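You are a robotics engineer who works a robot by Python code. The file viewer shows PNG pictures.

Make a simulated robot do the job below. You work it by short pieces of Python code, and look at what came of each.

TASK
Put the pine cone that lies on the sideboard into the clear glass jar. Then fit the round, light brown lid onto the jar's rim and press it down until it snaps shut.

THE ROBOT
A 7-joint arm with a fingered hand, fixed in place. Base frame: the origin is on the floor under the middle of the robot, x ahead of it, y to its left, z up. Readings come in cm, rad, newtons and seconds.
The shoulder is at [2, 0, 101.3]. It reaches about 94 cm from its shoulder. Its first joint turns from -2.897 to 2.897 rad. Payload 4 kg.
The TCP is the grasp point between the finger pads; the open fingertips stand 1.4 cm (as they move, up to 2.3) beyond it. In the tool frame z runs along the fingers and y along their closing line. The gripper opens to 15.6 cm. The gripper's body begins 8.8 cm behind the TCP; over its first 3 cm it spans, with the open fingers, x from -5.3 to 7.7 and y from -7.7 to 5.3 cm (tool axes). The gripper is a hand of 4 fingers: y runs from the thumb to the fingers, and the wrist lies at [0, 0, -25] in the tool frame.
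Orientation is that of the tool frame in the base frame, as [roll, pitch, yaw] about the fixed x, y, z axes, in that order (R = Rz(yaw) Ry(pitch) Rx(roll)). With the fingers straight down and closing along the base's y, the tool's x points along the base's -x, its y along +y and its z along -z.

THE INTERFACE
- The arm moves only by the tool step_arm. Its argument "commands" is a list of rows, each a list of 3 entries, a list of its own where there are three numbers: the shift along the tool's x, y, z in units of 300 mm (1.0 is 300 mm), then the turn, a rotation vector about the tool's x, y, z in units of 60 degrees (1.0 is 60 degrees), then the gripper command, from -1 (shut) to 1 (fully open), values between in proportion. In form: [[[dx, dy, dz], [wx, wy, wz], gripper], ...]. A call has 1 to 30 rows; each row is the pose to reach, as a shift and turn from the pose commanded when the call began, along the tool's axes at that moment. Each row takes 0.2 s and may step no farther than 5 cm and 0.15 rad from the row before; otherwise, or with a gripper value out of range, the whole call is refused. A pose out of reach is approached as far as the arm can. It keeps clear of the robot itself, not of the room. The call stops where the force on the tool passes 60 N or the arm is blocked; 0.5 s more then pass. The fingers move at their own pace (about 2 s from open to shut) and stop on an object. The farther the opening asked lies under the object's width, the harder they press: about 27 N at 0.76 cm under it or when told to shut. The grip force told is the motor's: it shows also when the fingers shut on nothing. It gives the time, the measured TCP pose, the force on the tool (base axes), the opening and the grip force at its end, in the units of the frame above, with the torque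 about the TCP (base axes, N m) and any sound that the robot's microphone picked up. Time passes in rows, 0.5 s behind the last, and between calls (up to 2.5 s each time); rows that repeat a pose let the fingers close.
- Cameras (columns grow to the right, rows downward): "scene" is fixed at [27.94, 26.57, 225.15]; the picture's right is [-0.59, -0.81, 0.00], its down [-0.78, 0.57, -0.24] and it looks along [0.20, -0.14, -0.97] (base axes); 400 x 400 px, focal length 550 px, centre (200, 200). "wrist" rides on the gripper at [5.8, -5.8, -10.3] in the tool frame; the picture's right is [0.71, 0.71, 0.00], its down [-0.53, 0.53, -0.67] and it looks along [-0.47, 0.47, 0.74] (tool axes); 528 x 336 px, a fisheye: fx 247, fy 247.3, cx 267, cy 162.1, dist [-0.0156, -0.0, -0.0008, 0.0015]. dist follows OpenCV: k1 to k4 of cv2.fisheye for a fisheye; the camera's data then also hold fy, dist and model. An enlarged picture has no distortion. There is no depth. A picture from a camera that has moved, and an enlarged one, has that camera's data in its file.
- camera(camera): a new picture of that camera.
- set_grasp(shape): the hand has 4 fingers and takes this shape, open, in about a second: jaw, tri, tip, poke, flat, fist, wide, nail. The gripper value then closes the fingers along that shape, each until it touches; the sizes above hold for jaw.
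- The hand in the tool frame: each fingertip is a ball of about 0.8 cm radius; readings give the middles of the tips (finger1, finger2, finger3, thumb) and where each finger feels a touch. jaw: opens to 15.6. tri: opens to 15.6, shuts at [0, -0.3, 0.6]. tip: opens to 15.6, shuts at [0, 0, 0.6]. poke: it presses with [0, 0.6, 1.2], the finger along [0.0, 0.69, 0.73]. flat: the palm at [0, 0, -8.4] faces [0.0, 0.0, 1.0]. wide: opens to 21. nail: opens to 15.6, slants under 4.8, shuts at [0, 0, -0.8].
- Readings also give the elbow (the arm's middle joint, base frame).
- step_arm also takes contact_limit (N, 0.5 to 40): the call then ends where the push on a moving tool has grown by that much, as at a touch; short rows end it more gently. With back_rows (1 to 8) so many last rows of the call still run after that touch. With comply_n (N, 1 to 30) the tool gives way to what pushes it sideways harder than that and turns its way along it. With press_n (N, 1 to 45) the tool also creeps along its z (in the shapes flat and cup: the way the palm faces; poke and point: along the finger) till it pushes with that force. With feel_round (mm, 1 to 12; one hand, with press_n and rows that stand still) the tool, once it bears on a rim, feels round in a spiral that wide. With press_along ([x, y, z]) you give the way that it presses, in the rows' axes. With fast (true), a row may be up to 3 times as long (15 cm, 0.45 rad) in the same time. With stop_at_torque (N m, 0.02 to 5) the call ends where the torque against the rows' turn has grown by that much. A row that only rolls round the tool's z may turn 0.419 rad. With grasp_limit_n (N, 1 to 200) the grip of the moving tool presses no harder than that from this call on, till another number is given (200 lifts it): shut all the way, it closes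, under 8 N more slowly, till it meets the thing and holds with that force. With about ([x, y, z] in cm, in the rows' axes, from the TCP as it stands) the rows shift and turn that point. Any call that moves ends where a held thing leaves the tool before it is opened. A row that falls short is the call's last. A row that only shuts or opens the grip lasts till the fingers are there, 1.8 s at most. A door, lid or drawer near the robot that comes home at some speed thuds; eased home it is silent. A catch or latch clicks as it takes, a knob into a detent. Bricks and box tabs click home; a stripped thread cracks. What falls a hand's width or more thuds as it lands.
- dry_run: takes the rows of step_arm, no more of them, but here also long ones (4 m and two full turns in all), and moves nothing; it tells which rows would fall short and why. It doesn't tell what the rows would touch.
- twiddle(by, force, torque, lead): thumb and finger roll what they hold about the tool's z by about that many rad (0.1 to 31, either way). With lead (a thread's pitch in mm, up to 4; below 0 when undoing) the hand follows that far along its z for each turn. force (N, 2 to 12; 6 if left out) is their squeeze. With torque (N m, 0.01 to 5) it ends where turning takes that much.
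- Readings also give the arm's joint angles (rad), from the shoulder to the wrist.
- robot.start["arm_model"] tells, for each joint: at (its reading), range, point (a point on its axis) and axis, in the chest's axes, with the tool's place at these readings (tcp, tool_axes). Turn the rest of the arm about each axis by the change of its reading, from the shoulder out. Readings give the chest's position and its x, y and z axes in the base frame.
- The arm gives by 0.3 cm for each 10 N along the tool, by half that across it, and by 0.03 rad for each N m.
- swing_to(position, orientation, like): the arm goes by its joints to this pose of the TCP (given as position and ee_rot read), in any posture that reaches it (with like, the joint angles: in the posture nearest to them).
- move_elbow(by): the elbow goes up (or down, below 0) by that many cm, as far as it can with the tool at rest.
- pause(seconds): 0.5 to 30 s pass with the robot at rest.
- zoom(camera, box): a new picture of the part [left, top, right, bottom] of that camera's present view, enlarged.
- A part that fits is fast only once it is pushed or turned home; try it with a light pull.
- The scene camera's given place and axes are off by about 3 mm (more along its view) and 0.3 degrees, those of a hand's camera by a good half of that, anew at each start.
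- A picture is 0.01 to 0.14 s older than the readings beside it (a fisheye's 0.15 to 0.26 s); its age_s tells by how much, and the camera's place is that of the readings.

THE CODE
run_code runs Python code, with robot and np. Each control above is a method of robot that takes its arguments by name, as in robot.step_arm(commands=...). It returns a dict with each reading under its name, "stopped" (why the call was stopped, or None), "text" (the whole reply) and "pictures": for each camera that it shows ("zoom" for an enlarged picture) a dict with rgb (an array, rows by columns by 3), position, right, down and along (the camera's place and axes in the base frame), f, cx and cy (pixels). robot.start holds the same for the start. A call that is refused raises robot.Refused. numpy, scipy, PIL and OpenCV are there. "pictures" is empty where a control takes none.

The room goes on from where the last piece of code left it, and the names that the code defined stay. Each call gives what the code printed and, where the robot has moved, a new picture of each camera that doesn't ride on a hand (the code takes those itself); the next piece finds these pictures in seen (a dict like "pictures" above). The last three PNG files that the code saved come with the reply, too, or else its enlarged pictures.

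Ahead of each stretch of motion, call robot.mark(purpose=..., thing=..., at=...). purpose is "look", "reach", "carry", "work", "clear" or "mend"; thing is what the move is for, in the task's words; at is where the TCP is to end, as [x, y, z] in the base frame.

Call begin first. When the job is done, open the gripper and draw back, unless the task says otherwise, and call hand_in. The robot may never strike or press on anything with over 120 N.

Request:
begin()

```text
The code runs in /workdir/runs/start0.
time_s: 0.0
position: [40.74, -4.22, 118.53]
ee_rot: [3.141, 0.003, 3.14]
force: [0.6, 0.9, -0.2]
torque: [0.04, 0.03, -0.02]
opening: 15.58
gripper_force: 0.0
shape: jaw
fingertips: [[8.63, -0.01, 0.62], [-0.01, 8.6, 0.57], [-8.59, -0.03, 0.54], [0.01, -8.62, 0.55]]
joint angles: [-1.618, -0.312, -1.384, 1.414, 2.827, -1.777, 1.749]
elbow: [6.08, -8.89, 132.56]
chest position: [-0.01, -0.08, 101.29]
chest axes: [[1.0, 0.0, 0.0], [0.0, 1.0, 0.0], [0.0, 0.0, 1.0]]
at 0 s; pictures: scene
```

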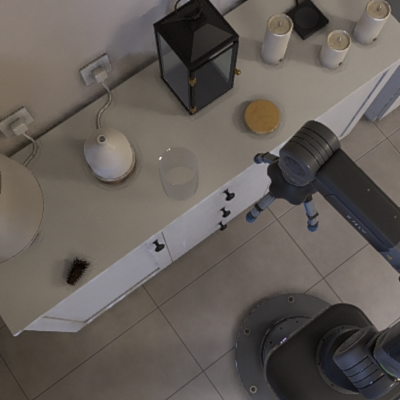

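```python
import numpy as np, cv2
from PIL import Image
print({k:v for k,v in robot.start.items() if k not in ('pictures','text')})
for k,p in robot.start['pictures'].items():
    print(k,{a:b for a,b in p.items() if a!='rgb'})
def save(p,name,s=1):
    im=Image.fromarray(p['rgb'] if isinstance(p,dict) else p)
    if s!=1: im=im.resize((int(im.width*s),int(im.height*s)),Image.LANCZOS)
    im.save(name)
r=robot.zoom(camera='scene',box=[50,245,110,305]); zc=r['pictures']['zoom']; print(zc['rgb'].shape,{a:b for a,b in zc.items() if a!='rgb'}); save(zc,'zc.png',2)
r=robot.zoom(camera='scene',box=[140,135,220,215]); zj=r['pictures']['zoom']; save(zj,'zj.png',2)
r=robot.zoom(camera='scene',box=[228,85,294,151]); zl=r['pictures']['zoom']; save(zl,'zl.png',2)
```

```text
{'stopped': None, 'time_s': 0.0, 'position': [40.74, -4.22, 118.53], 'ee_rot': [3.141, 0.003, 3.14], 'force': [0.6, 0.9, -0.2], 'torque': [0.04, 0.03, -0.02], 'opening': 15.58, 'gripper_force': 0.0, 'shape': 'jaw', 'fingertips': [[8.63, -0.01, 0.62], [-0.01, 8.6, 0.57], [-8.59, -0.03, 0.54], [0.01, -8.62, 0.55]], 'joint angles': [-1.618, -0.312, -1.384, 1.414, 2.827, -1.777, 1.749], 'elbow': [6.08, -8.89, 132.56], 'chest position': [-0.01, -0.08, 101.29], 'chest axes': [[1.0, 0.0, 0.0], [0.0, 1.0, 0.0], [0.0, 0.0, 1.0]], 'arm_model': {'at': [-1.61809, -0.31276, -1.38317, 1.41337, 2.82743, -1.77675, 1.74865], 'range': [[-2.86234, 2.86234], [-1.46608, 2.05949], [-2.56563, 2.56563], [0.03491, 2.56563], [-2.86234, 2.86234], [-2.00713, 0.95993], [-3.00197, 3.00197]], 'point': [[2.0, 0.0, -16.47], [2.0, 0.0, 0.0], [2.14, -3.0, 9.3], [6.1, -9.17, 31.2], [16.81, -8.42, 37.07], [40.68, -4.14, 42.17], [40.69, -4.14, 35.17]], 'axis': [[0.0, 0.0, -1.0], [-0.9989, -0.0473, 0.0], [0.0145, -0.3073, 0.9515], [-0.2305, 0.925, 0.3022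], [0.9632, 0.1728, 0.2058], [0.1765, -0.9843, 0.0002], [0.0013, 0.0, -1.0]], 'slides': [False, False, False, False, False, False, False], 'tcp': [40.71, -4.14, 17.14], 'tool_axes': [[-1.0, 0.0004, -0.0013], [0.0004, 1.0, 0.0], [0.0013, 0.0, -1.0]]}}
scene {'position': array([ 27.94,  26.57, 225.15]), 'right': array([-0.5923, -0.8057,  0.    ]), 'down': array([-0.7817,  0.5747, -0.2423]), 'along': array([ 0.1952, -0.1435, -0.9702]), 'f': 549.5, 'cx': 200.0, 'cy': 200.0, 'age_s': 0.113}
wrist {'position': array([ 34.79,  -9.89, 128.67]), 'right': array([-0.7066,  0.7076, -0.0011]), 'down': array([0.5258, 0.526 , 0.6685]), 'along': array([ 0.4736,  0.4719, -0.7437]), 'f': 247.0, 'cx': 267.0, 'cy': 162.1, 'fy': 247.3, 'dist': array([-0.0156, -0.    , -0.0008,  0.0015]), 'model': 'fisheye', 'age_s': 0.169}
(400, 400, 3) {'position': array([ 27.94,  26.57, 225.15]), 'right': array([-0.5923, -0.8057,  0.    ]), 'down': array([-0.7817,  0.5747, -0.2423]), 'along': array([ 0.1952, -0.1435, -0.9702]), 'f': 3663.3, 'cx': 1000.0, 'cy': -300.0, 'age_s': 0.113}
at 0 s; pictures: zc.png, zj.png, zl.png
```

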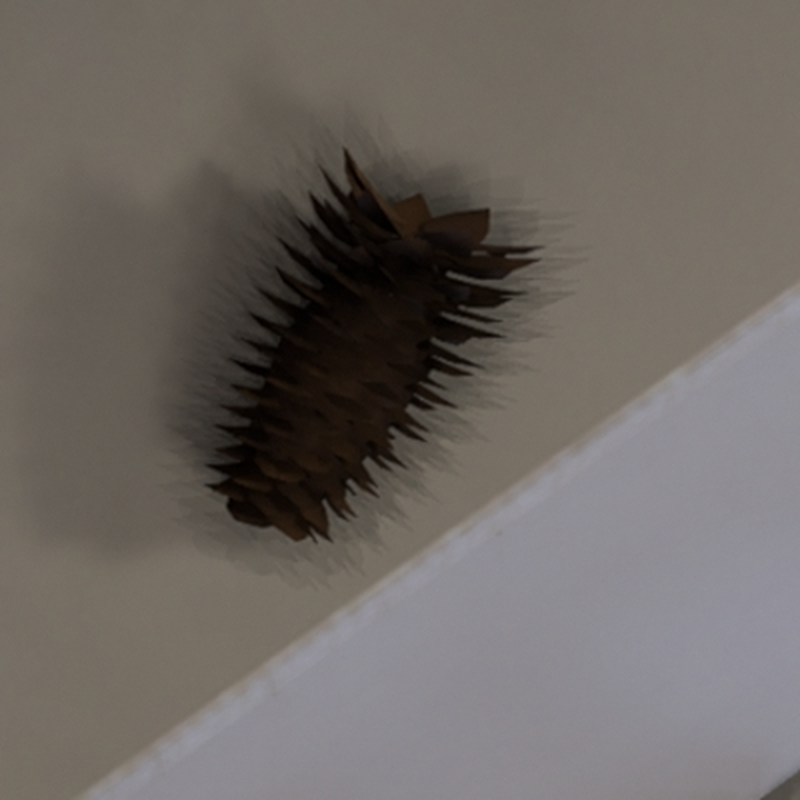

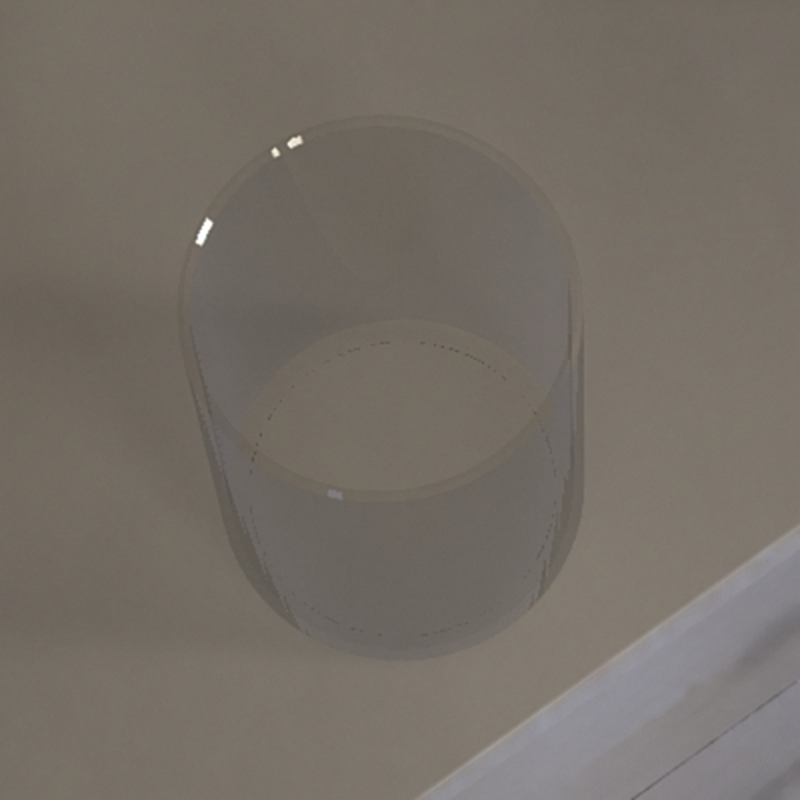

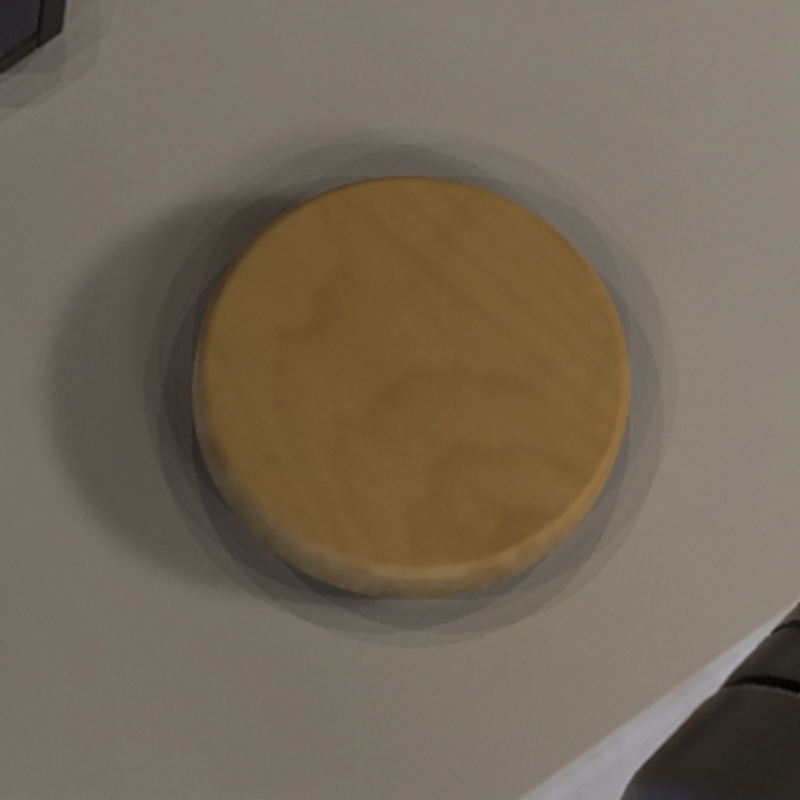

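```python
r=robot.camera(camera='wrist'); w0=r['pictures']['wrist']; print(r['text']); save(w0,'w0.png',2)
r=robot.zoom(camera='scene',box=[0,0,400,400]); s0=r['pictures']['zoom']; save(s0,'s0.png',2.5)
```

```text
taken
at 0 s; pictures: w0.png, s0.png
```

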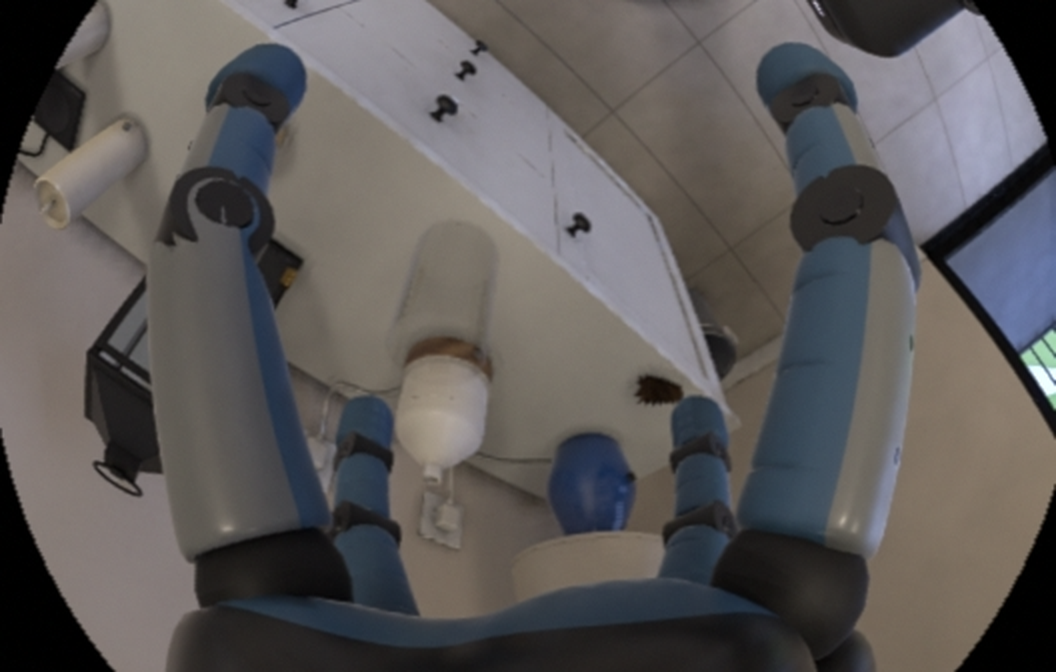

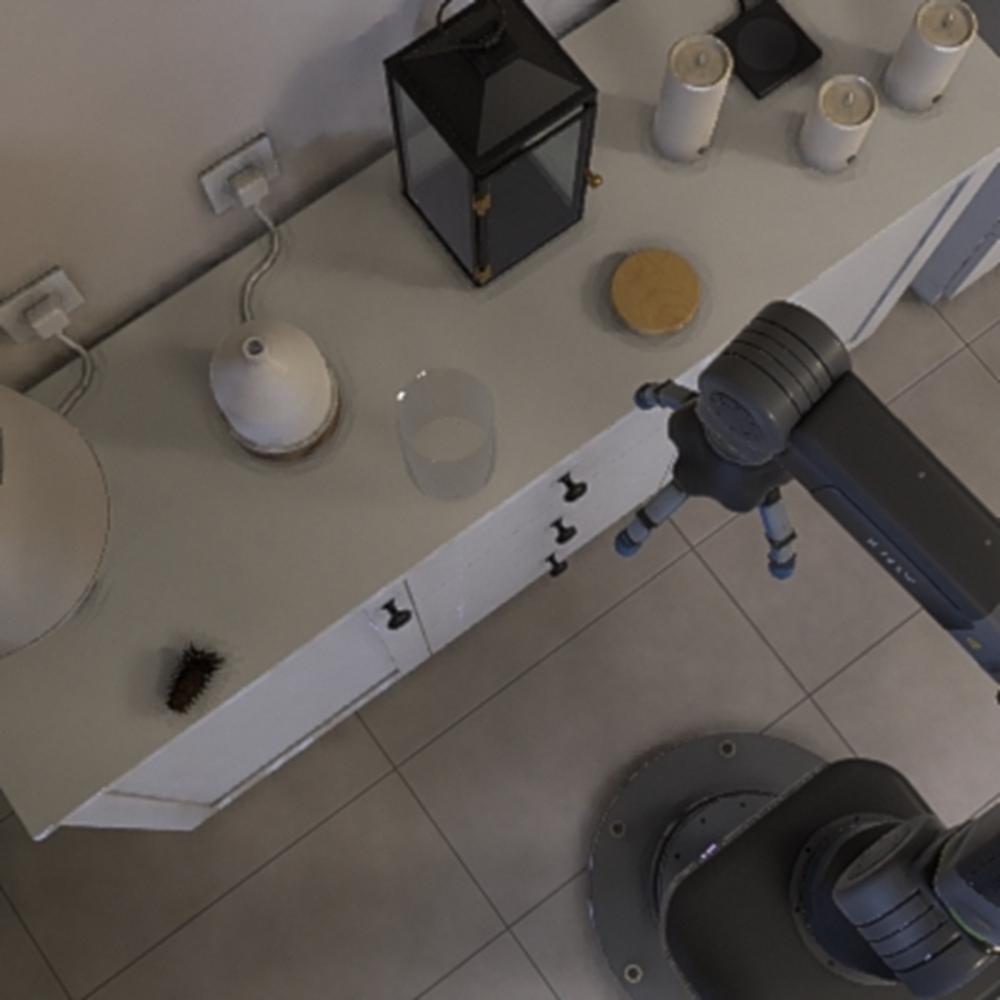

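```python
def ray(p,u,v):
    if p.get('model')=='fisheye':
        K=np.array([[p['f'],0,p['cx']],[0,p['fy'],p['cy']],[0,0,1.]])
        x,y=cv2.fisheye.undistortPoints(np.array([[[u,v]]],float),K,np.array(p['dist'],float))[0,0]
    else:
        x=(u-p['cx'])/p['f']; y=(v-p['cy'])/p.get('fy',p['f'])
    d=x*np.array(p['right'])+y*np.array(p['down'])+np.array(p['along'])
    return np.array(p['position'],float), d/np.linalg.norm(d)
def onz(p,u,v,z):
    o,d=ray(p,u,v); return o+d*(z-o[2])/d[2]
def proj(p,P):
    P=np.atleast_2d(P)-np.array(p['position'])
    c=np.stack([P@np.array(p['right']),P@np.array(p['down']),P@np.array(p['along'])],1)
    if p.get('model')=='fisheye':
        rr=np.hypot(c[:,0],c[:,1]); th=np.arctan2(rr,c[:,2]); k=p['dist']
        td=th*(1+k[0]*th**2+k[1]*th**4+k[2]*th**6+k[3]*th**8)
        return np.stack([p['cx']+p['f']*td*c[:,0]/rr,p['cy']+p['fy']*td*c[:,1]/rr],1)
    return np.stack([p['cx']+p['f']*c[:,0]/c[:,2],p['cy']+p.get('fy',p['f'])*c[:,1]/c[:,2]],1)
def tri(*rays):
    A=np.zeros((3,3));b=np.zeros(3)
    for o,d in rays:
        M=np.eye(3)-np.outer(d,d);A+=M;b+=M@o
    X=np.linalg.solve(A,b)
    return X,[np.linalg.norm(np.cross(X-o,d)) for o,d in rays]
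r=robot.zoom(camera='wrist',box=[180,100,280,200]); wj=r['pictures']['zoom']; save(wj,'wj.png',2); print(wj['rgb'].shape,{a:b for a,b in wj.items() if a!='rgb'})
r=robot.zoom(camera='wrist',box=[300,165,380,225]); wc=r['pictures']['zoom']; save(wc,'wc.png',2); print(wc['rgb'].shape)
print('cone',tri(ray(s0,192/2.5,678/2.5),ray(w0,657/2,390/2)))
print('knob',tri(ray(s0,398/2.5,619/2.5),ray(w0,584/2,220/2)))
print('diff tip',tri(ray(s0,254/2.5,347/2.5),ray(w0,433/2,480/2)))
print('corner',tri(ray(s0,36/2.5,838/2.5),ray(w0,737/2,425/2)))
```

```text
(528, 528, 3) {'position': array([ 34.79,  -9.89, 128.67]), 'right': array([-0.7066,  0.7076, -0.0011]), 'down': array([0.5258, 0.526 , 0.6685]), 'along': array([ 0.4736,  0.4719, -0.7437]), 'f': 1225.0, 'cx': 462.2, 'cy': 329.5, 'age_s': 0.169}
(528, 528, 3)
cone (array([60.75530466, 42.47099606, 81.58955092]), [np.float64(0.3292215236489759), np.float64(0.3292215236489584)])
knob (array([55.559938  , 21.1189064 , 64.92470165]), [np.float64(0.09951356226189573), np.float64(0.09951356226192197)])
diff tip (array([79.87145557, 18.05661497, 99.1906692 ]), [np.float64(0.09599286854164979), np.float64(0.0959928685416534)])
corner (array([57.13163385, 64.7446597 , 79.27554501]), [np.float64(0.44883772763618207), np.float64(0.4488377276361616)])
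at 0 s; pictures: wj.png, wc.png
```

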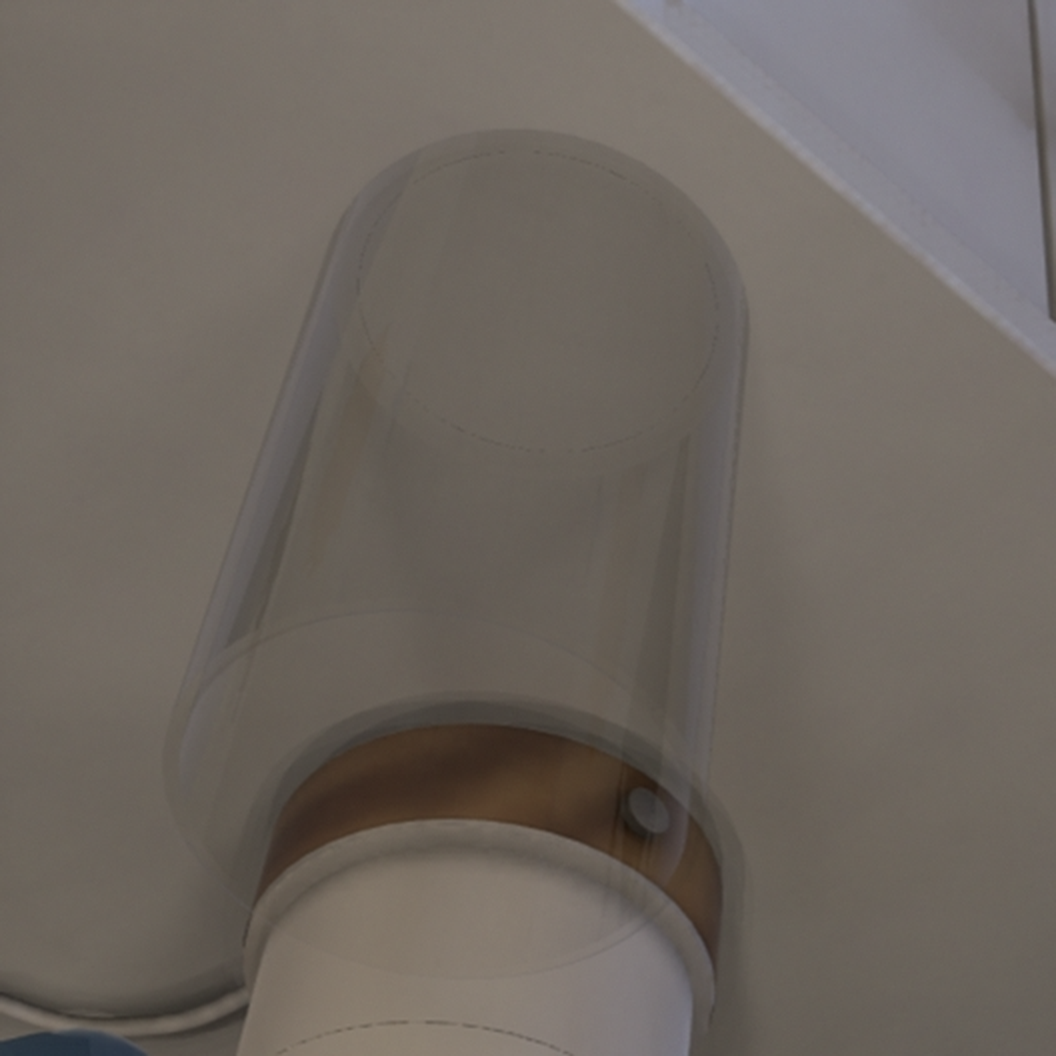

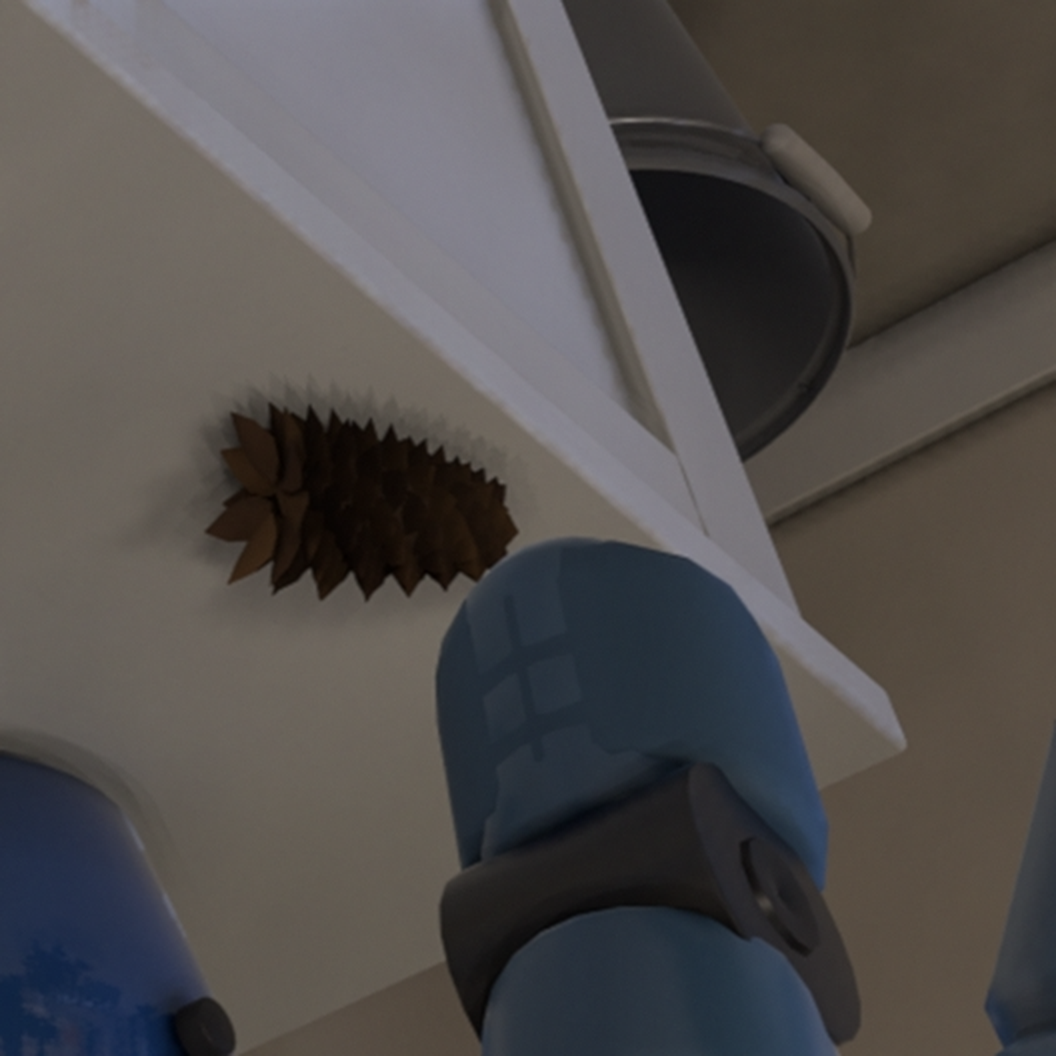

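```python
from scipy.optimize import least_squares
def fitc(obs,x0,fix=None):
    def res(x):
        out=[]
        for p,pts in obs:
            for u,v in pts:
                P=onz(p,u,v,x[2] if fix is None else fix); out.append(np.hypot(*(P[:2]-x[:2]))-x[3])
        return out
    s=least_squares(res,x0); return s.x.round(2),np.round(s.fun,2)
h=lambda L:[(a/2,b/2) for a,b in L]
print('rim',fitc([(zj,h([(385,114),(178,305),(584,310),(380,502)])),(wj,h([(163,760),(410,611),(470,979),(260,638),(600,668),(620,943),(240,905)]))],[63,13,92,5]))
print('floor',fitc([(zj,h([(250,490),(557,490),(405,342),(400,636),(480,360),(320,615)])),(wj,h([(358,285),(520,151),(718,315),(555,452),(620,176),(440,421)]))],[63,13,80,4]))
print('corner',tri(ray(s0,36/2.5,838/2.5),ray(wc,905/2,745/2)))
for z in (80,81,82): print('lid',z,fitc([(zl,h([(412,176),(200,372),(630,380),(420,572)]))],[63,-13,z,5],fix=z))
print('cone base',tri(ray(zc,405/2,238/2),ray(wc,275/2,495/2)))
print('cone tip',tri(ray(zc,270/2,520/2),ray(wc,505/2,535/2)))
for uv in [(270,520),(405,238),(345,148),(541,260),(250,315),(458,406),(205,486),(332,541),(800,283),(80,797)]:
    print(uv,onz(zc,uv[0]/2,uv[1]/2,82).round(2))
def ov(p,circs,name,s=2):
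    im=cv2.resize(p['rgb'],None,fx=s,fy=s,interpolation=cv2.INTER_CUBIC).copy()
    for x,y,z,R in circs:
        t=np.linspace(0,2*np.pi,60)
        for u,v in proj(p,np.stack([x+R*np.cos(t),y+R*np.sin(t),z+0*t],1)):
            cv2.circle(im,(int(u*s),int(v*s)),1,(255,0,0),-1)
    Image.fromarray(im).save(name)
# lamp, lantern
for nm,uv,z in [('shade',(108,520),110),('shade',(108,520),120),('lantern foot',(483,283),80),('lantern foot2',(583,217),80),('lantern foot3',(403,195),80),('candle',(685,135),80),('candle2',(830,145),80),('diffuser',(285,405),81)]:
    print(nm,z,onz(s0,uv[0]/2.5,uv[1]/2.5,z).round(1))
```

```text
rim (array([64.07,  6.64, 96.76,  4.92]), array([-0.13,  0.06,  0.04,  0.23,  0.13, -0.1 , -0.08,  0.01, -0.14,
       -0.11,  0.08]))
floor (array([64.11,  6.72, 80.26,  4.22]), array([-0.06,  0.04, -0.18,  0.11, -0.1 ,  0.11,  0.17,  0.04, -0.17,
       -0.03, -0.07,  0.14]))
corner (array([56.71637459, 64.59471811, 80.02711248]), [np.float64(0.18027542601903968), np.float64(0.1802754260190397)])
lid 80 (array([ 66.52, -23.66,  80.  ,   4.99]), array([-0.03,  0.03,  0.03, -0.03]))
lid 81 (array([ 66.26, -23.31,  81.  ,   4.95]), array([-0.03,  0.03,  0.03, -0.03]))
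lid 82 (array([ 65.99, -22.97,  82.01,   4.92]), array([-0.03,  0.03,  0.03, -0.03]))
cone base (array([61.75831798, 40.51012253, 82.10916562]), [np.float64(0.17677790383420283), np.float64(0.17677790383421835)])
cone tip (array([58.55659418, 45.64199264, 82.33289368]), [np.float64(0.05292190201208595), np.float64(0.052921902012082654)])
(270, 520) [58.58 45.7  82.  ]
(405, 238) [61.61 40.58 82.  ]
(345, 148) [63.79 40.55 82.  ]
(541, 260) [59.68 38.67 82.  ]
(250, 315) [62.14 43.84 82.  ]
(458, 406) [58.26 41.55 82.  ]
(205, 486) [59.87 46.36 82.  ]
(332, 541) [57.52 44.95 82.  ]
(800, 283) [56.3  34.84 82.  ]
(80, 797) [56.3  51.53 82.  ]
shade 110 [ 69.7  37.8 110. ]
shade 120 [ 66.   36.8 120. ]
lantern foot 80 [78.7 -8.4 80. ]
lantern foot2 80 [ 78.5 -22.4  80. ]
lantern foot3 80 [93.  -7.4 80. ]
candle 80 [ 79.7 -38.3  80. ]
candle2 80 [ 68.7 -51.1  80. ]
diffuser 81 [79.6 17.9 81. ]
at 0 s; pictures: none, as the robot has not moved
```

```python
r=robot.zoom(camera='wrist',box=[235,200,355,320]); wl=r['pictures']['zoom']; save(wl,'wl.png',2)
r=robot.zoom(camera='scene',box=[0,140,140,280]); zs=r['pictures']['zoom']; save(zs,'zs.png',2.5)
r=robot.zoom(camera='scene',box=[235,110,345,240]); zh=r['pictures']['zoom']; save(zh,'zh.png',2.5)
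```

```text
at 0 s; pictures: wl.png, zs.png, zh.png
```

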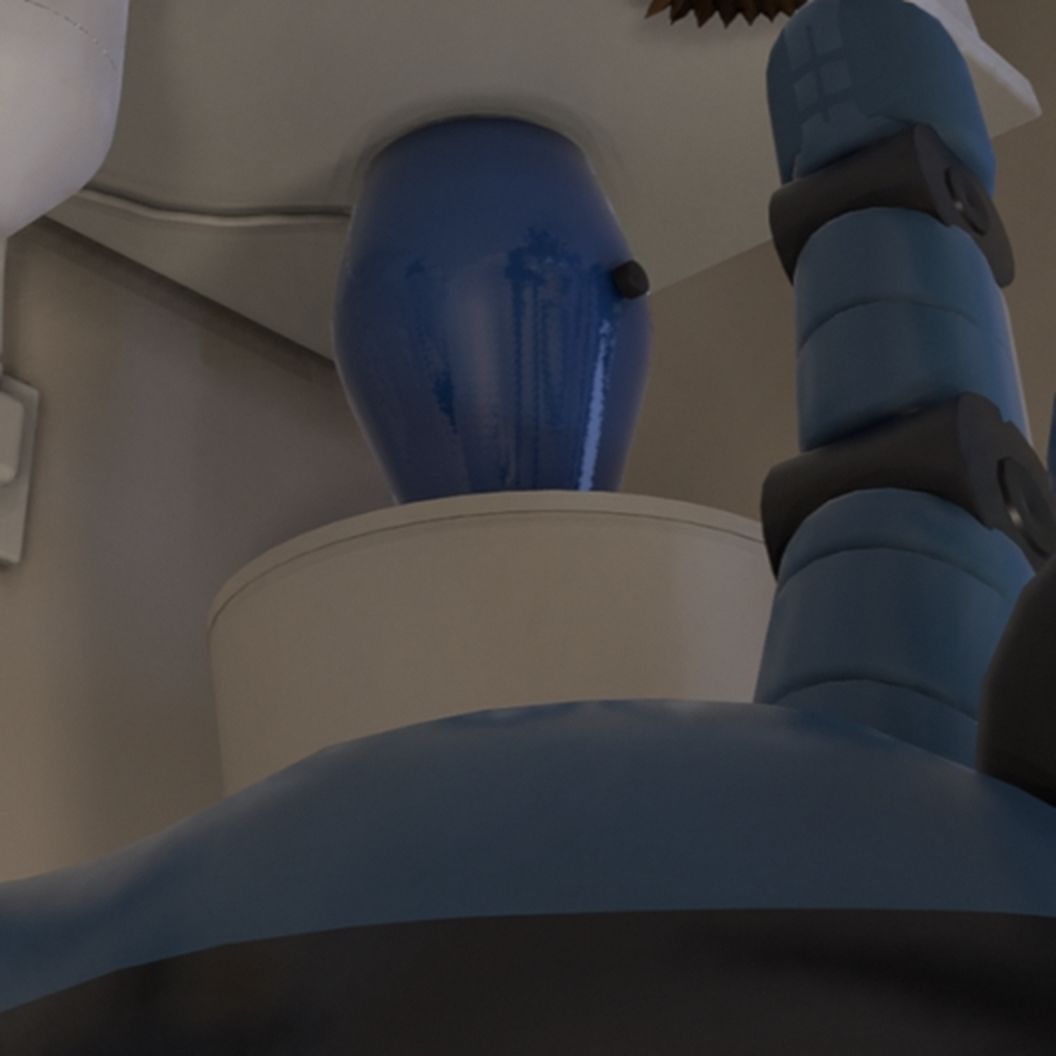

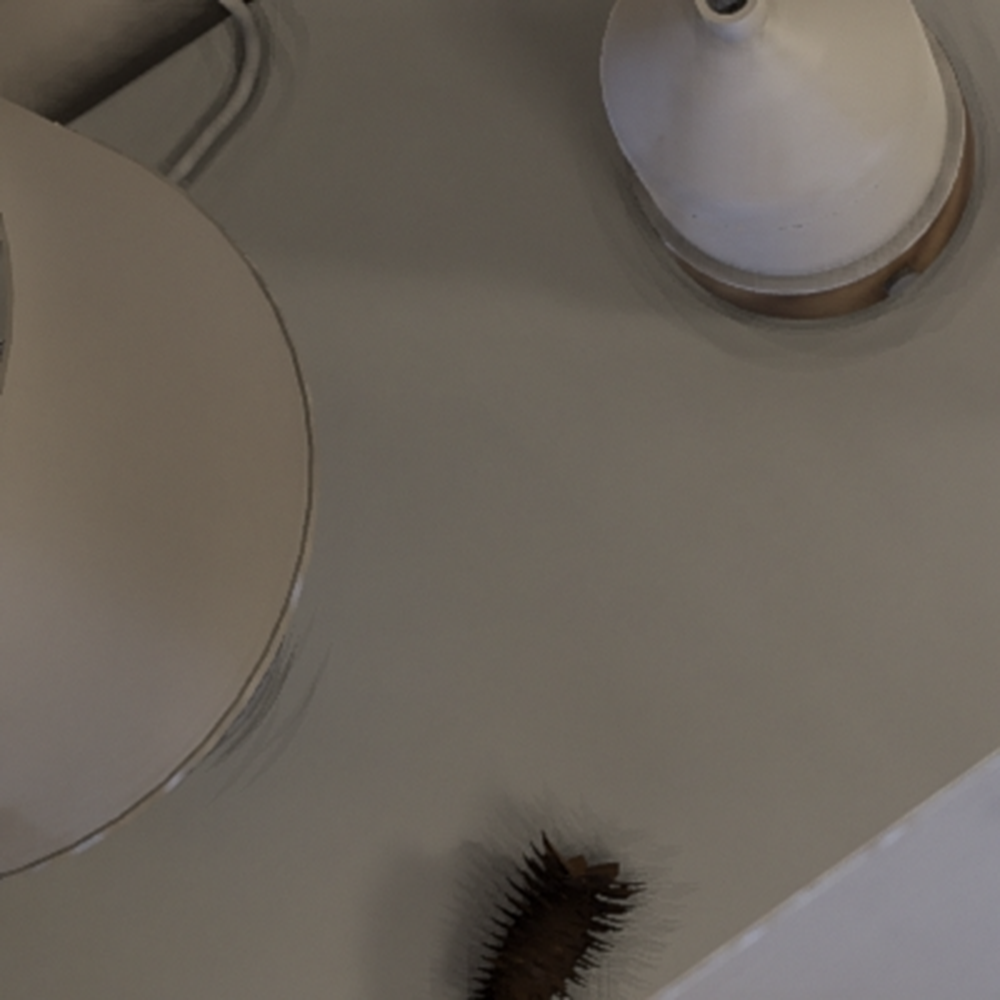

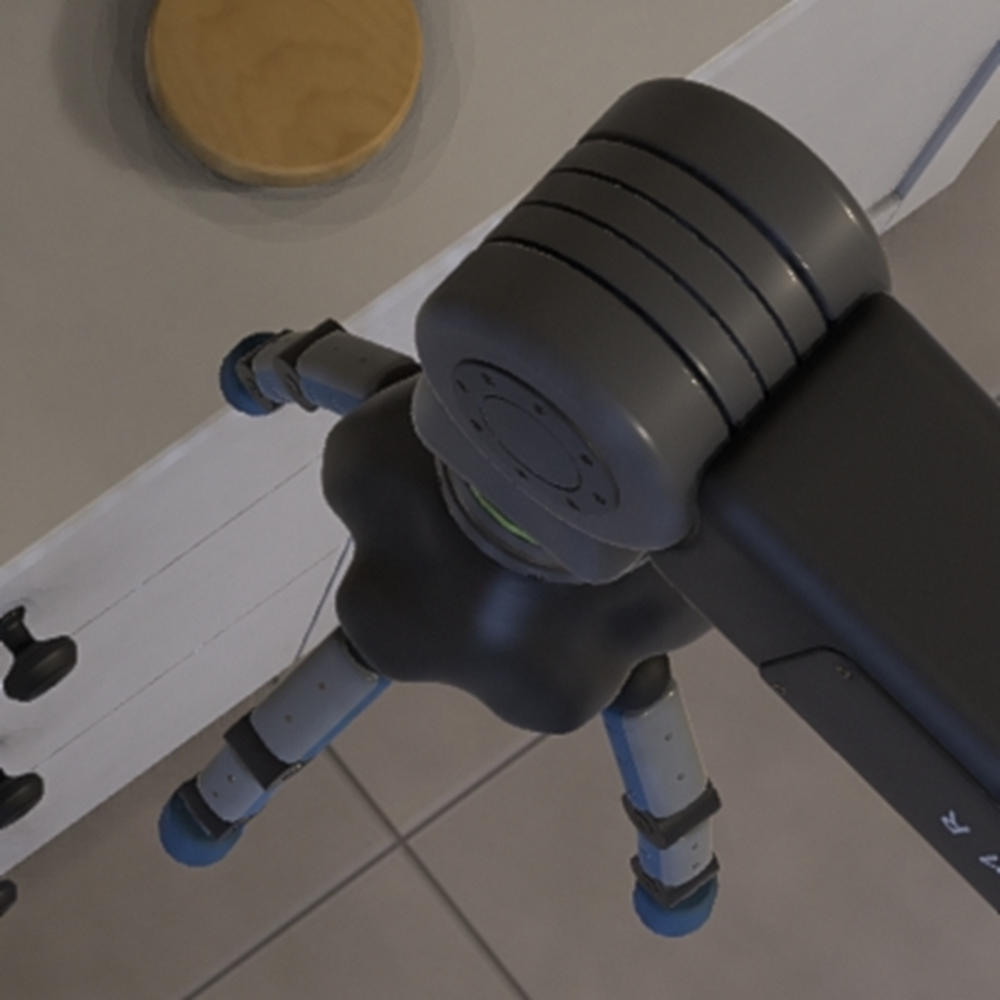

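```python
q=lambda L:[(a/2.5,b/2.5) for a,b in L]
print('shade',fitc([(zs,q([(0,98),(180,186),(295,352),(314,470),(300,595),(180,780),(0,880)])),(wl,h([(208,620),(280,545),(400,505),(560,490),(700,504),(760,522)]))],[80,48,108,14]))
for z in (120,125,130): print('shade top near',z,onz(zs,12/2.5,290/2.5,z).round(1))
print('base',[onz(wl,a/2,b/2,80).round(1) for a,b in [(372,160),(480,115),(583,150)]])
from scipy.spatial.transform import Rotation as Ro
def Rm(e): return Ro.from_euler('xyz',e).as_matrix()
def Rdown(yaw): return Rm([np.pi,0,yaw])
# finger geometry from w0, thumb lies in tool plane x=0
R0=Rm(robot.start['ee_rot']);P0=np.array(robot.start['position'])
def intool(p,u,v,R,P,ax,val=0):
    o,d=ray(p,u,v); o=R.T@(o-P); d=R.T@d
    return o+d*(val-o[ax])/d[ax]
for nm,uv in [('tip',(258,85)),('j2',(215,215)),('base',(270,560)),('out',(150,300)),('in',(265,300)),('out b',(183,555)),('in b',(330,520))]:
    print(nm,intool(w0,uv[0]/2,uv[1]/2,R0,P0,0).round(1))
for nm,uv in [('tip',(365,420)),('j1',(365,452)),('j2',(365,520)),('low',(385,605))]:
    print(nm,intool(w0,uv[0]/2,uv[1]/2,R0,P0,1).round(1))
```

```text
shade (array([ 80.1 ,  49.23, 102.04,  13.3 ]), array([ 0.24, -0.13, -0.11, -0.06,  0.17,  0.13, -0.11, -0.11, -0.04,
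        0.05,  0.04,  0.  , -0.08]))
shade top near 120 [ 75.7  40.5 120. ]
shade top near 125 [ 73.4  39.8 125. ]
shade top near 130 [ 71.1  39.1 130. ]
base [array([83. , 44.3, 80. ]), array([76.6, 45.3, 80. ]), array([74.9, 51.2, 80. ])]
tip [ 0.  -8.8  0.3]
j2 [ 0.  -7.1 -4. ]
base [ 0.  -4.2 -8.5]
out [ 0.  -7.1 -6.1]
in [ 0.  -5.6 -4.9]
out b [ 0.  -5.2 -8.9]
in b [ 0.  -3.5 -7.6]
tip [-8.7  0.   0.5]
j1 [-7.9  0.  -1.3]
j2 [-6.7  0.  -4.3]
low [-4.7  0.  -7.2]
at 0 s; pictures: none, as the robot has not moved
```

```python
from scipy.spatial.transform import Slerp
from scipy.interpolate import CubicSpline
S={'P':P0.copy(),'R':R0.copy(),'g':1.0,'r':robot.start}
def rows_of(poses):
    out=[]
    for P,R,g in poses:
        d=S['R'].T@(np.array(P)-S['P'])/30
        w=Ro.from_matrix(S['R'].T@R).as_rotvec()/np.radians(60)
        out.append([d.tolist(),w.tolist(),float(np.clip(g,-1,1))])
    return out
def path(wps,R1=None,g1=None,v=4.0,w=0.125,rspan=(0,1),gspan=(0,1),nmin=2):
    pts=np.array([S['P']]+[np.array(p,float) for p in wps])
    R1=S['R'] if R1 is None else R1; g1=S['g'] if g1 is None else g1
    L=np.r_[0,np.cumsum(np.maximum(np.linalg.norm(np.diff(pts,axis=0),axis=1),1e-6))]
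    from scipy.interpolate import PchipInterpolator
    f=PchipInterpolator(L/L[-1],pts)
    sl=Slerp([0,1],Ro.from_matrix([S['R'],R1]))
    for n in range(nmin,200):
        t=np.arange(n+1)/n; a=0.2
        s=np.where(t<a,t*t/(2*a),np.where(t>1-a,1-a-(1-t)**2/(2*a),t-a/2))/(1-a)
        Ps=f(s); rs=np.clip((s-rspan[0])/(rspan[1]-rspan[0]),0,1); Rs=sl(rs)
        if np.linalg.norm(np.diff(Ps,axis=0),axis=1).max()<=v and (Rs[:-1].inv()*Rs[1:]).magnitude().max()<=w: break
    gs=S['g']+(g1-S['g'])*np.clip((s-gspan[0])/(gspan[1]-gspan[0]),0,1)
    return [(Ps[i],Rs[i].as_matrix(),gs[i]) for i in range(1,n+1)]
def go(poses,show=True,**kw):
    r=robot.step_arm(commands=rows_of(poses),**kw)
    S['r']=r; S['g']=poses[-1][2]
    if r['stopped'] or any(k in kw for k in('press_n','comply_n')):
        S['P']=np.array(r['position']);S['R']=Rm(r['ee_rot'])
    else:
        S['P']=np.array(poses[-1][0],float);S['R']=poses[-1][1]
    if show: print(r['text'])
    return r
def gv(op): return op/15.6*2-1
def frame(ydir,tilt=0,lean=None):
    y=np.array([ydir[0],ydir[1],0.]);y/=np.linalg.norm(y);z=np.array([0,0,-1.]);R=np.stack([np.cross(y,z),y,z],1)
    if tilt:
        l=np.array([lean[0],lean[1],0.]);l/=np.linalg.norm(l)
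        R=Ro.from_rotvec(np.cross([0,0,1.],l)*np.radians(tilt)).as_matrix()@R
    return R
cd=np.array([0.852,0.524])
for sgn in (1,-1):
    Rg=frame(sgn*cd,10,-cd)
    ps=path([[55.5,40,94]],Rg,gv(8),w=0.14)
    ps+= [(np.array([60.3,42.9,82.5]),Rg,gv(8))]
    print(sgn,len(ps),Rg.round(2)); print(robot.dry_run(commands=rows_of(ps))['text'])
```

```text
1 18 [[-0.52  0.84  0.15]
 [ 0.85  0.52  0.09]
 [-0.    0.17 -0.98]]
would fall short: row 11, 12, 13, 14, 15, 16, 17, 18 (row 11: joint 1, 7 at its end (1 is at the shoulder); short by 1.9 cm and 0.035 rad; another posture of the arm reaches the last pose)
fingertips at the last pose, as now bent (base frame): [[55.7, 50.4, 81.8], [67.5, 47.5, 83.3], [64.8, 35.7, 81.8], [53.0, 38.6, 80.3]]
-1 20 [[ 0.52 -0.84  0.15]
 [-0.85 -0.52  0.09]
 [ 0.   -0.17 -0.98]]
would fall short: row 13, 14, 15, 16, 17, 18, 19, 20 (row 13: joint 1 at its end (1 is at the shoulder); short by 0.6 cm and 0.017 rad; another posture of the arm reaches the last pose)
fingertips at the last pose, as now bent (base frame): [[64.8, 35.7, 81.8], [53.0, 38.6, 80.3], [55.7, 50.4, 81.8], [67.5, 47.5, 83.3]]
at 0 s; pictures: scene
```

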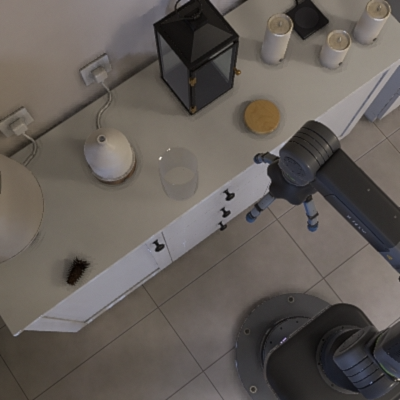

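```python
am=robot.start['arm_model']; q0=np.array(am['at']); lim=np.array(am['range']); CH=np.array([0,-0.08,101.3])
pts_=np.array(am['point']); axs=np.array(am['axis']); axs/=np.linalg.norm(axs,axis=1)[:,None]
def fk(qq,full=False):
    R=np.eye(3);t=np.zeros(3);J=[]
    for i in range(7):
        J.append(R@pts_[i]+t+CH)
        Ri=Ro.from_rotvec(axs[i]*(qq[i]-q0[i])).as_matrix()
        t=t+R@(pts_[i]-Ri@pts_[i]); R=R@Ri
    P=R@np.array(am['tcp'])+t+CH; RR=R@np.array(am['tool_axes']).T
    return (P,RR,np.array(J)) if full else (P,RR)
def ik(P,R,qi,wreg=0.02):
    def res(x):
        p,r=fk(x); return np.r_[(p-P)/10,Ro.from_matrix(r@R.T).as_rotvec()*3,wreg*(x-qi)]
    s=least_squares(res,np.clip(qi,lim[:,0]+0.06,lim[:,1]-0.06),bounds=(lim[:,0]+0.05,lim[:,1]-0.05))
    return s.x,np.linalg.norm(s.fun[:6])
rng=np.random.default_rng(0)
for sgn in (1,-1):
    Rg=frame(sgn*cd,10,-cd); sols=[]
    for k in range(40):
        qi=q0 if k==0 else rng.uniform(lim[:,0],lim[:,1])
        x,e=ik(np.array([60.3,42.9,82.5]),Rg,qi,0.005)
        if e<0.02: sols.append(x)
    sols.sort(key=lambda x:np.linalg.norm(x-q0))
    print(sgn)
    for x in sols[:14]: print(x.round(2),np.abs(x-q0).max().round(2),fk(x,True)[2][3].round(0))
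```

```text
1
[-0.95  1.48 -1.58  0.58 -1.58 -1.47  2.95] 4.41 [ 24.  24. 104.]
[-0.95  1.48 -1.56  0.59 -1.6  -1.47  2.95] 4.43 [ 24.  24. 104.]
[-0.95  1.47 -1.55  0.59 -1.61 -1.47  2.95] 4.43 [ 24.  24. 104.]
[-0.45  1.25  0.71  0.57  2.42 -1.28 -2.88] 4.63 [ 30.  16. 109.]
[-0.34  1.46  1.51  0.57  1.62 -1.47 -2.78] 4.53 [ 31.  14. 105.]
[-0.34  1.49  1.61  0.57  1.52 -1.49 -2.78] 4.53 [ 31.  14. 104.]
[-0.34  1.5   1.62  0.57  1.51 -1.5  -2.78] 4.53 [ 31.  14. 104.]
[-0.47  1.73  2.52  0.57  0.61 -1.7  -2.9 ] 4.65 [30. 17. 99.]
-1
[-0.55  1.2   0.32  0.57  2.81 -1.23  0.18] 1.7 [ 28.  17. 110.]
[-0.55  1.2   0.32  0.57  2.81 -1.23  0.18] 1.7 [ 28.  17. 110.]
[-0.44  1.26  0.72  0.57  2.41 -1.28  0.27] 2.11 [ 30.  16. 109.]
[-0.42  1.28  0.85  0.57  2.29 -1.3   0.29] 2.23 [ 30.  15. 108.]
[-0.42  1.28  0.86  0.57  2.27 -1.31  0.29] 2.24 [ 30.  15. 108.]
[-0.38  1.33  1.05  0.57  2.09 -1.35  0.32] 2.43 [ 31.  15. 107.]
[-0.38  1.33  1.05  0.57  2.08 -1.35  0.32] 2.44 [ 31.  15. 107.]
[-0.36  1.38  1.23  0.57  1.9  -1.39  0.34] 2.61 [ 31.  15. 106.]
[-0.36  1.39  1.25  0.57  1.88 -1.4   0.34] 2.63 [ 31.  14. 106.]
[-0.35  1.4   1.32  0.57  1.81 -1.41  0.35] 2.7 [ 31.  14. 106.]
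[-0.34  1.53  1.73  0.57  1.4  -1.53  0.35] 3.11 [ 31.  14. 103.]
[ 2.67 -1.24 -2.52  0.57  2.51 -1.27  0.25] 4.29 [ 29.  16. 109.]
[ 2.79 -1.4  -1.83  0.57  1.82 -1.41  0.35] 4.41 [ 31.  14. 106.]
[-0.92  1.36 -1.18  0.57 -1.98 -1.37 -0.16] 4.81 [ 24.  23. 107.]
at 0 s; pictures: none, as the robot has not moved
```

```python
Rg=frame(-cd,10,-cd)
hand=np.array([[12.3,0,0],[-12.3,0,0],[0,9.4,1],[0,-9.4,1],[7.5,-7.5,-10.5],[0,0,-25],[0,0,-12]])
def clear(P,R):
    H=P+hand@R.T; rad=np.array([1,1,1,1,2,6,6.5]);out={}
    for nm,(x,y,r_,z0,z1) in dict(jar=(64.1,6.7,5,80,97),diff=(79.7,18,7,80,100),shade=(80.1,49.2,13.3,102,125),lant=(86,-15,10.5,80,118),candle=(79.7,-38.3,4,80,97)).items():
        dr=np.maximum(np.hypot(H[:,0]-x,H[:,1]-y)-r_,0);dz=np.maximum(np.maximum(z0-H[:,2],H[:,2]-z1),0)
        out[nm]=round(float((np.hypot(dr,dz)-rad).min()),1)
    return out
Ppre=np.array([54.5,39.5,95.])
for q3 in (0.3,0.6,0.9):
    qp,e=ik(Ppre,Rg,np.array([-0.5,1.0,q3,0.7,3.1-q3,-1.3,0.2]),0.01); print(qp.round(2),e)
    for s in np.linspace(0,1,11):
        P,R=fk(q0+(qp-q0)*s); print('  ',P.round(1),R[:,2].round(2),clear(P,R))
print(clear(np.array([60.3,42.9,82.5]),Rg))
```

```text
[-0.44  0.78  0.41  1.    2.81 -1.24  0.25] 4.8477729045427906e-05
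   [ 40.7  -4.2 118.4] [ 0.  0. -1.] {'jar': 22.9, 'diff': 32.3, 'shade': 44.8, 'lant': 23.2, 'candle': 43.8}
   [4.190e+01 1.000e-01 1.219e+02] [ 0.14 -0.09 -0.99] {'jar': 26.1, 'diff': 31.9, 'shade': 39.3, 'lant': 25.7, 'candle': 48.1}
   [ 43.2   5.1 123.9] [ 0.25 -0.16 -0.96] {'jar': 28.4, 'diff': 31.5, 'shade': 32.5, 'lant': 30.1, 'candle': 51.1}
   [ 44.8  10.7 124.1] [ 0.32 -0.21 -0.92] {'jar': 29.4, 'diff': 30.6, 'shade': 26.0, 'lant': 30.0, 'candle': 54.5}
   [ 46.6  16.3 122.5] [ 0.37 -0.24 -0.9 ] {'jar': 28.4, 'diff': 29.3, 'shade': 20.5, 'lant': 30.9, 'candle': 58.0}
   [ 48.5  21.6 119.3] [ 0.4  -0.24 -0.89] {'jar': 26.1, 'diff': 26.9, 'shade': 16.6, 'lant': 33.0, 'candle': 60.5}
   [ 50.4  26.4 114.9] [ 0.39 -0.22 -0.89] {'jar': 22.7, 'diff': 22.2, 'shade': 14.7, 'lant': 36.5, 'candle': 60.2}
   [ 51.9  30.6 109.6] [ 0.36 -0.18 -0.92] {'jar': 18.2, 'diff': 18.8, 'shade': 12.2, 'lant': 36.5, 'candle': 60.2}
   [ 53.   34.1 104.2] [ 0.3  -0.12 -0.95] {'jar': 14.9, 'diff': 17.8, 'shade': 7.9, 'lant': 36.7, 'candle': 60.9}
   [53.8 37.  99.1] [ 0.23 -0.03 -0.97] {'jar': 14.2, 'diff': 14.6, 'shade': 5.5, 'lant': 37.7, 'candle': 62.5}
   [54.5 39.5 95. ] [ 0.15  0.09 -0.98] {'jar': 16.5, 'diff': 13.8, 'shade': 6.2, 'lant': 39.2, 'candle': 64.9}
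[-0.33  0.82  0.64  1.    2.63 -1.27  0.32] 4.922517664213373e-05
   [ 40.7  -4.2 118.4] [ 0.  0. -1.] {'jar': 22.9, 'diff': 32.3, 'shade': 44.8, 'lant': 23.2, 'candle': 43.8}
   [ 41.8   0.2 122.1] [ 0.14 -0.11 -0.98] {'jar': 26.3, 'diff': 32.1, 'shade': 39.2, 'lant': 25.9, 'candle': 48.4}
   [ 43.1   5.4 124.1] [ 0.26 -0.2  -0.95] {'jar': 28.6, 'diff': 31.6, 'shade': 32.3, 'lant': 30.4, 'candle': 51.8}
   [ 44.7  11.2 124.1] [ 0.34 -0.26 -0.9 ] {'jar': 29.4, 'diff': 30.4, 'shade': 25.6, 'lant': 30.5, 'candle': 55.3}
   [ 46.6  17.  122.1] [ 0.39 -0.3  -0.87] {'jar': 28.6, 'diff': 28.8, 'shade': 20.0, 'lant': 31.5, 'candle': 58.8}
   [ 48.6  22.3 118.5] [ 0.41 -0.3  -0.86] {'jar': 26.0, 'diff': 26.6, 'shade': 16.2, 'lant': 33.7, 'candle': 61.0}
   [ 50.4  27.1 113.6] [ 0.4  -0.28 -0.87] {'jar': 22.5, 'diff': 21.6, 'shade': 14.5, 'lant': 37.2, 'candle': 60.6}
   [ 51.9  31.1 108.2] [ 0.37 -0.23 -0.9 ] {'jar': 17.9, 'diff': 18.3, 'shade': 11.7, 'lant': 36.9, 'candle': 60.6}
   [ 52.9  34.5 102.8] [ 0.31 -0.15 -0.94] {'jar': 14.8, 'diff': 17.6, 'shade': 7.7, 'lant': 37.1, 'candle': 61.3}
   [53.7 37.3 98.2] [ 0.23 -0.05 -0.97] {'jar': 14.4, 'diff': 14.8, 'shade': 6.0, 'lant': 38.0, 'candle': 62.8}
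   [54.5 39.5 95. ] [ 0.15  0.09 -0.98] {'jar': 16.5, 'diff': 13.8, 'shade': 6.2, 'lant': 39.2, 'candle': 64.9}
[-0.22  0.91  0.92  1.    2.39 -1.34  0.42] 5.193934690915057e-05
   [ 40.7  -4.2 118.4] [ 0.  0. -1.] {'jar': 22.9, 'diff': 32.3, 'shade': 44.8, 'lant': 23.2, 'candle': 43.8}
   [ 41.7   0.4 122.4] [ 0.15 -0.14 -0.98] {'jar': 26.6, 'diff': 32.2, 'shade': 39.0, 'lant': 26.2, 'candle': 48.9}
   [ 42.9   6.  124.3] [ 0.26 -0.25 -0.93] {'jar': 28.7, 'diff': 31.6, 'shade': 31.8, 'lant': 31.0, 'candle': 52.7}
   [ 44.6  12.1 123.9] [ 0.35 -0.33 -0.88] {'jar': 29.1, 'diff': 30.0, 'shade': 24.9, 'lant': 31.3, 'candle': 56.5}
   [ 46.5  18.2 121.4] [ 0.4  -0.38 -0.84] {'jar': 28.7, 'diff': 28.0, 'shade': 19.3, 'lant': 32.5, 'candle': 60.0}
   [ 48.5  23.6 117.1] [ 0.42 -0.39 -0.82] {'jar': 25.6, 'diff': 25.9, 'shade': 15.8, 'lant': 35.0, 'candle': 61.9}
   [ 50.3  28.3 111.6] [ 0.41 -0.36 -0.84] {'jar': 22.2, 'diff': 20.8, 'shade': 14.5, 'lant': 38.4, 'candle': 61.5}
   [ 51.5  32.1 105.8] [ 0.38 -0.3  -0.88] {'jar': 17.7, 'diff': 18.2, 'shade': 11.0, 'lant': 37.9, 'candle': 61.5}
   [ 52.4  35.3 100.7] [ 0.31 -0.2  -0.93] {'jar': 15.0, 'diff': 17.7, 'shade': 7.6, 'lant': 38.1, 'candle': 62.2}
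   [53.2 37.8 96.9] [ 0.23 -0.07 -0.97] {'jar': 15.0, 'diff': 15.2, 'shade': 6.9, 'lant': 38.6, 'candle': 63.5}
   [54.5 39.5 95. ] [ 0.15  0.09 -0.98] {'jar': 16.5, 'diff': 13.8, 'shade': 6.2, 'lant': 39.2, 'candle': 64.9}
{'jar': 19.9, 'diff': 11.4, 'shade': 5.7, 'lant': 39.7, 'candle': 66.9}
at 0 s; pictures: none, as the robot has not moved
```

```python
robot.mark(purpose='reach',thing='pine cone',at=[60.3,42.9,82.6])
r=robot.set_grasp(shape='tip'); print(r['text'])
r=robot.swing_to(position=Ppre.tolist(),orientation=Ro.from_matrix(Rg).as_euler('xyz').tolist(),like=[-0.33,0.82,0.64,1.0,2.63,-1.27,0.32]); print(r['text'])
S['r']=r;S['P']=Ppre.copy();S['R']=Rg
w1=robot.camera(camera='wrist')['pictures']['wrist']; save(w1,'w1.png',2)
print(proj(w1,[[61.7,40.5,82.1],[58.5,45.7,82.2]]))
```

```text
time_s: 0.9
position: [40.74, -4.22, 118.53]
ee_rot: [3.141, 0.003, 3.14]
force: [-0.7, 0.5, -0.2]
torque: [0.02, -0.02, -0.01]
opening: 15.59
gripper_force: 0.1
shape: tip
fingertips: [[11.01, 0.0, -0.8], [-0.01, 8.6, 0.57], [-10.94, -0.04, -0.82], [0.01, -8.62, 0.55]]
joint angles: [-1.618, -0.312, -1.384, 1.414, 2.827, -1.777, 1.749]
elbow: [6.08, -8.89, 132.56]
chest position: [-0.01, -0.08, 101.29]
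chest axes: [[1.0, 0.0, 0.0], [0.0, 1.0, 0.0], [0.0, 0.0, 1.0]]
time_s: 5.6
position: [54.45, 39.53, 95.0]
ee_rot: [-2.962, -0.002, -1.02]
force: [-0.9, -0.1, 1.0]
torque: [0.02, 0.01, 0.01]
opening: 15.57
gripper_force: 0.2
shape: tip
fingertips: [[11.53, 0.08, -1.08], [-0.01, 8.6, 0.57], [-11.48, -0.05, -1.17], [0.01, -8.62, 0.55]]
joint angles: [-0.333, 0.819, 0.63, 1.012, 2.632, -1.262, 0.325]
elbow: [25.74, 10.55, 121.16]
chest position: [-0.01, -0.08, 101.29]
chest axes: [[1.0, 0.0, 0.0], [0.0, 1.0, 0.0], [0.0, 0.0, 1.0]]
[[258.63194005  14.18387691]
 [215.99679233  57.45554698]]
at 6 s; pictures: scene, w1.png
```

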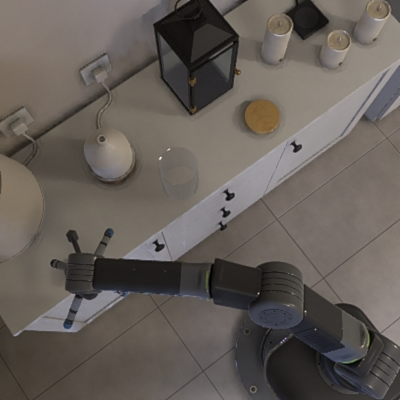

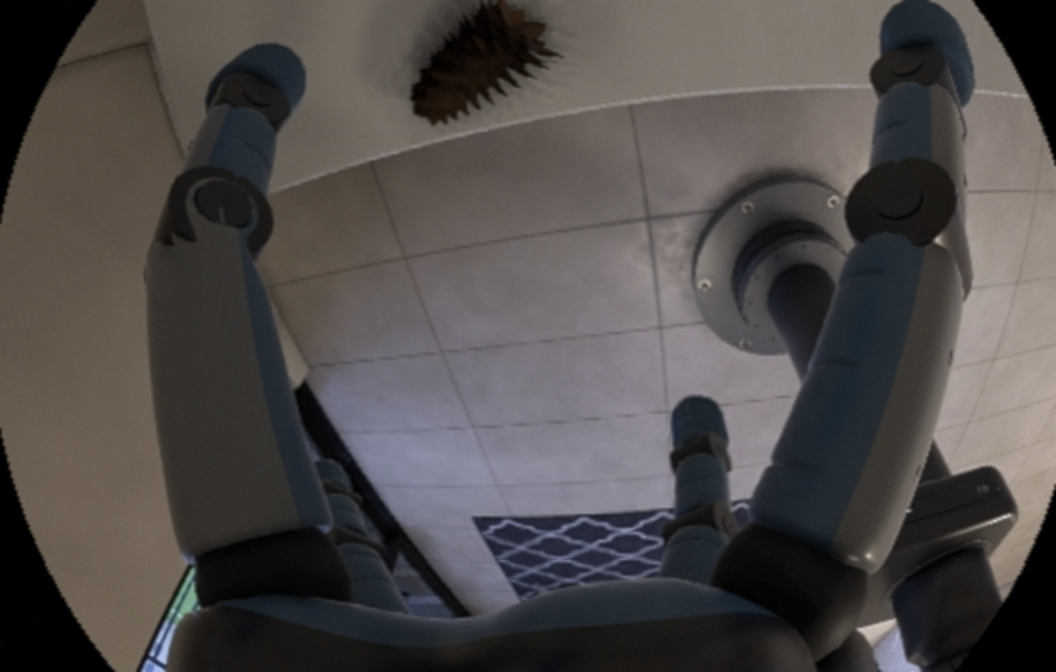

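```python
wc1=robot.zoom(camera='wrist',box=[195,0,290,80])['pictures']['zoom']; save(wc1,'wc1.png',2)
zl2=robot.zoom(camera='scene',box=[228,85,294,151])['pictures']['zoom']
```

```text
at 6 s; pictures: wc1.png
```

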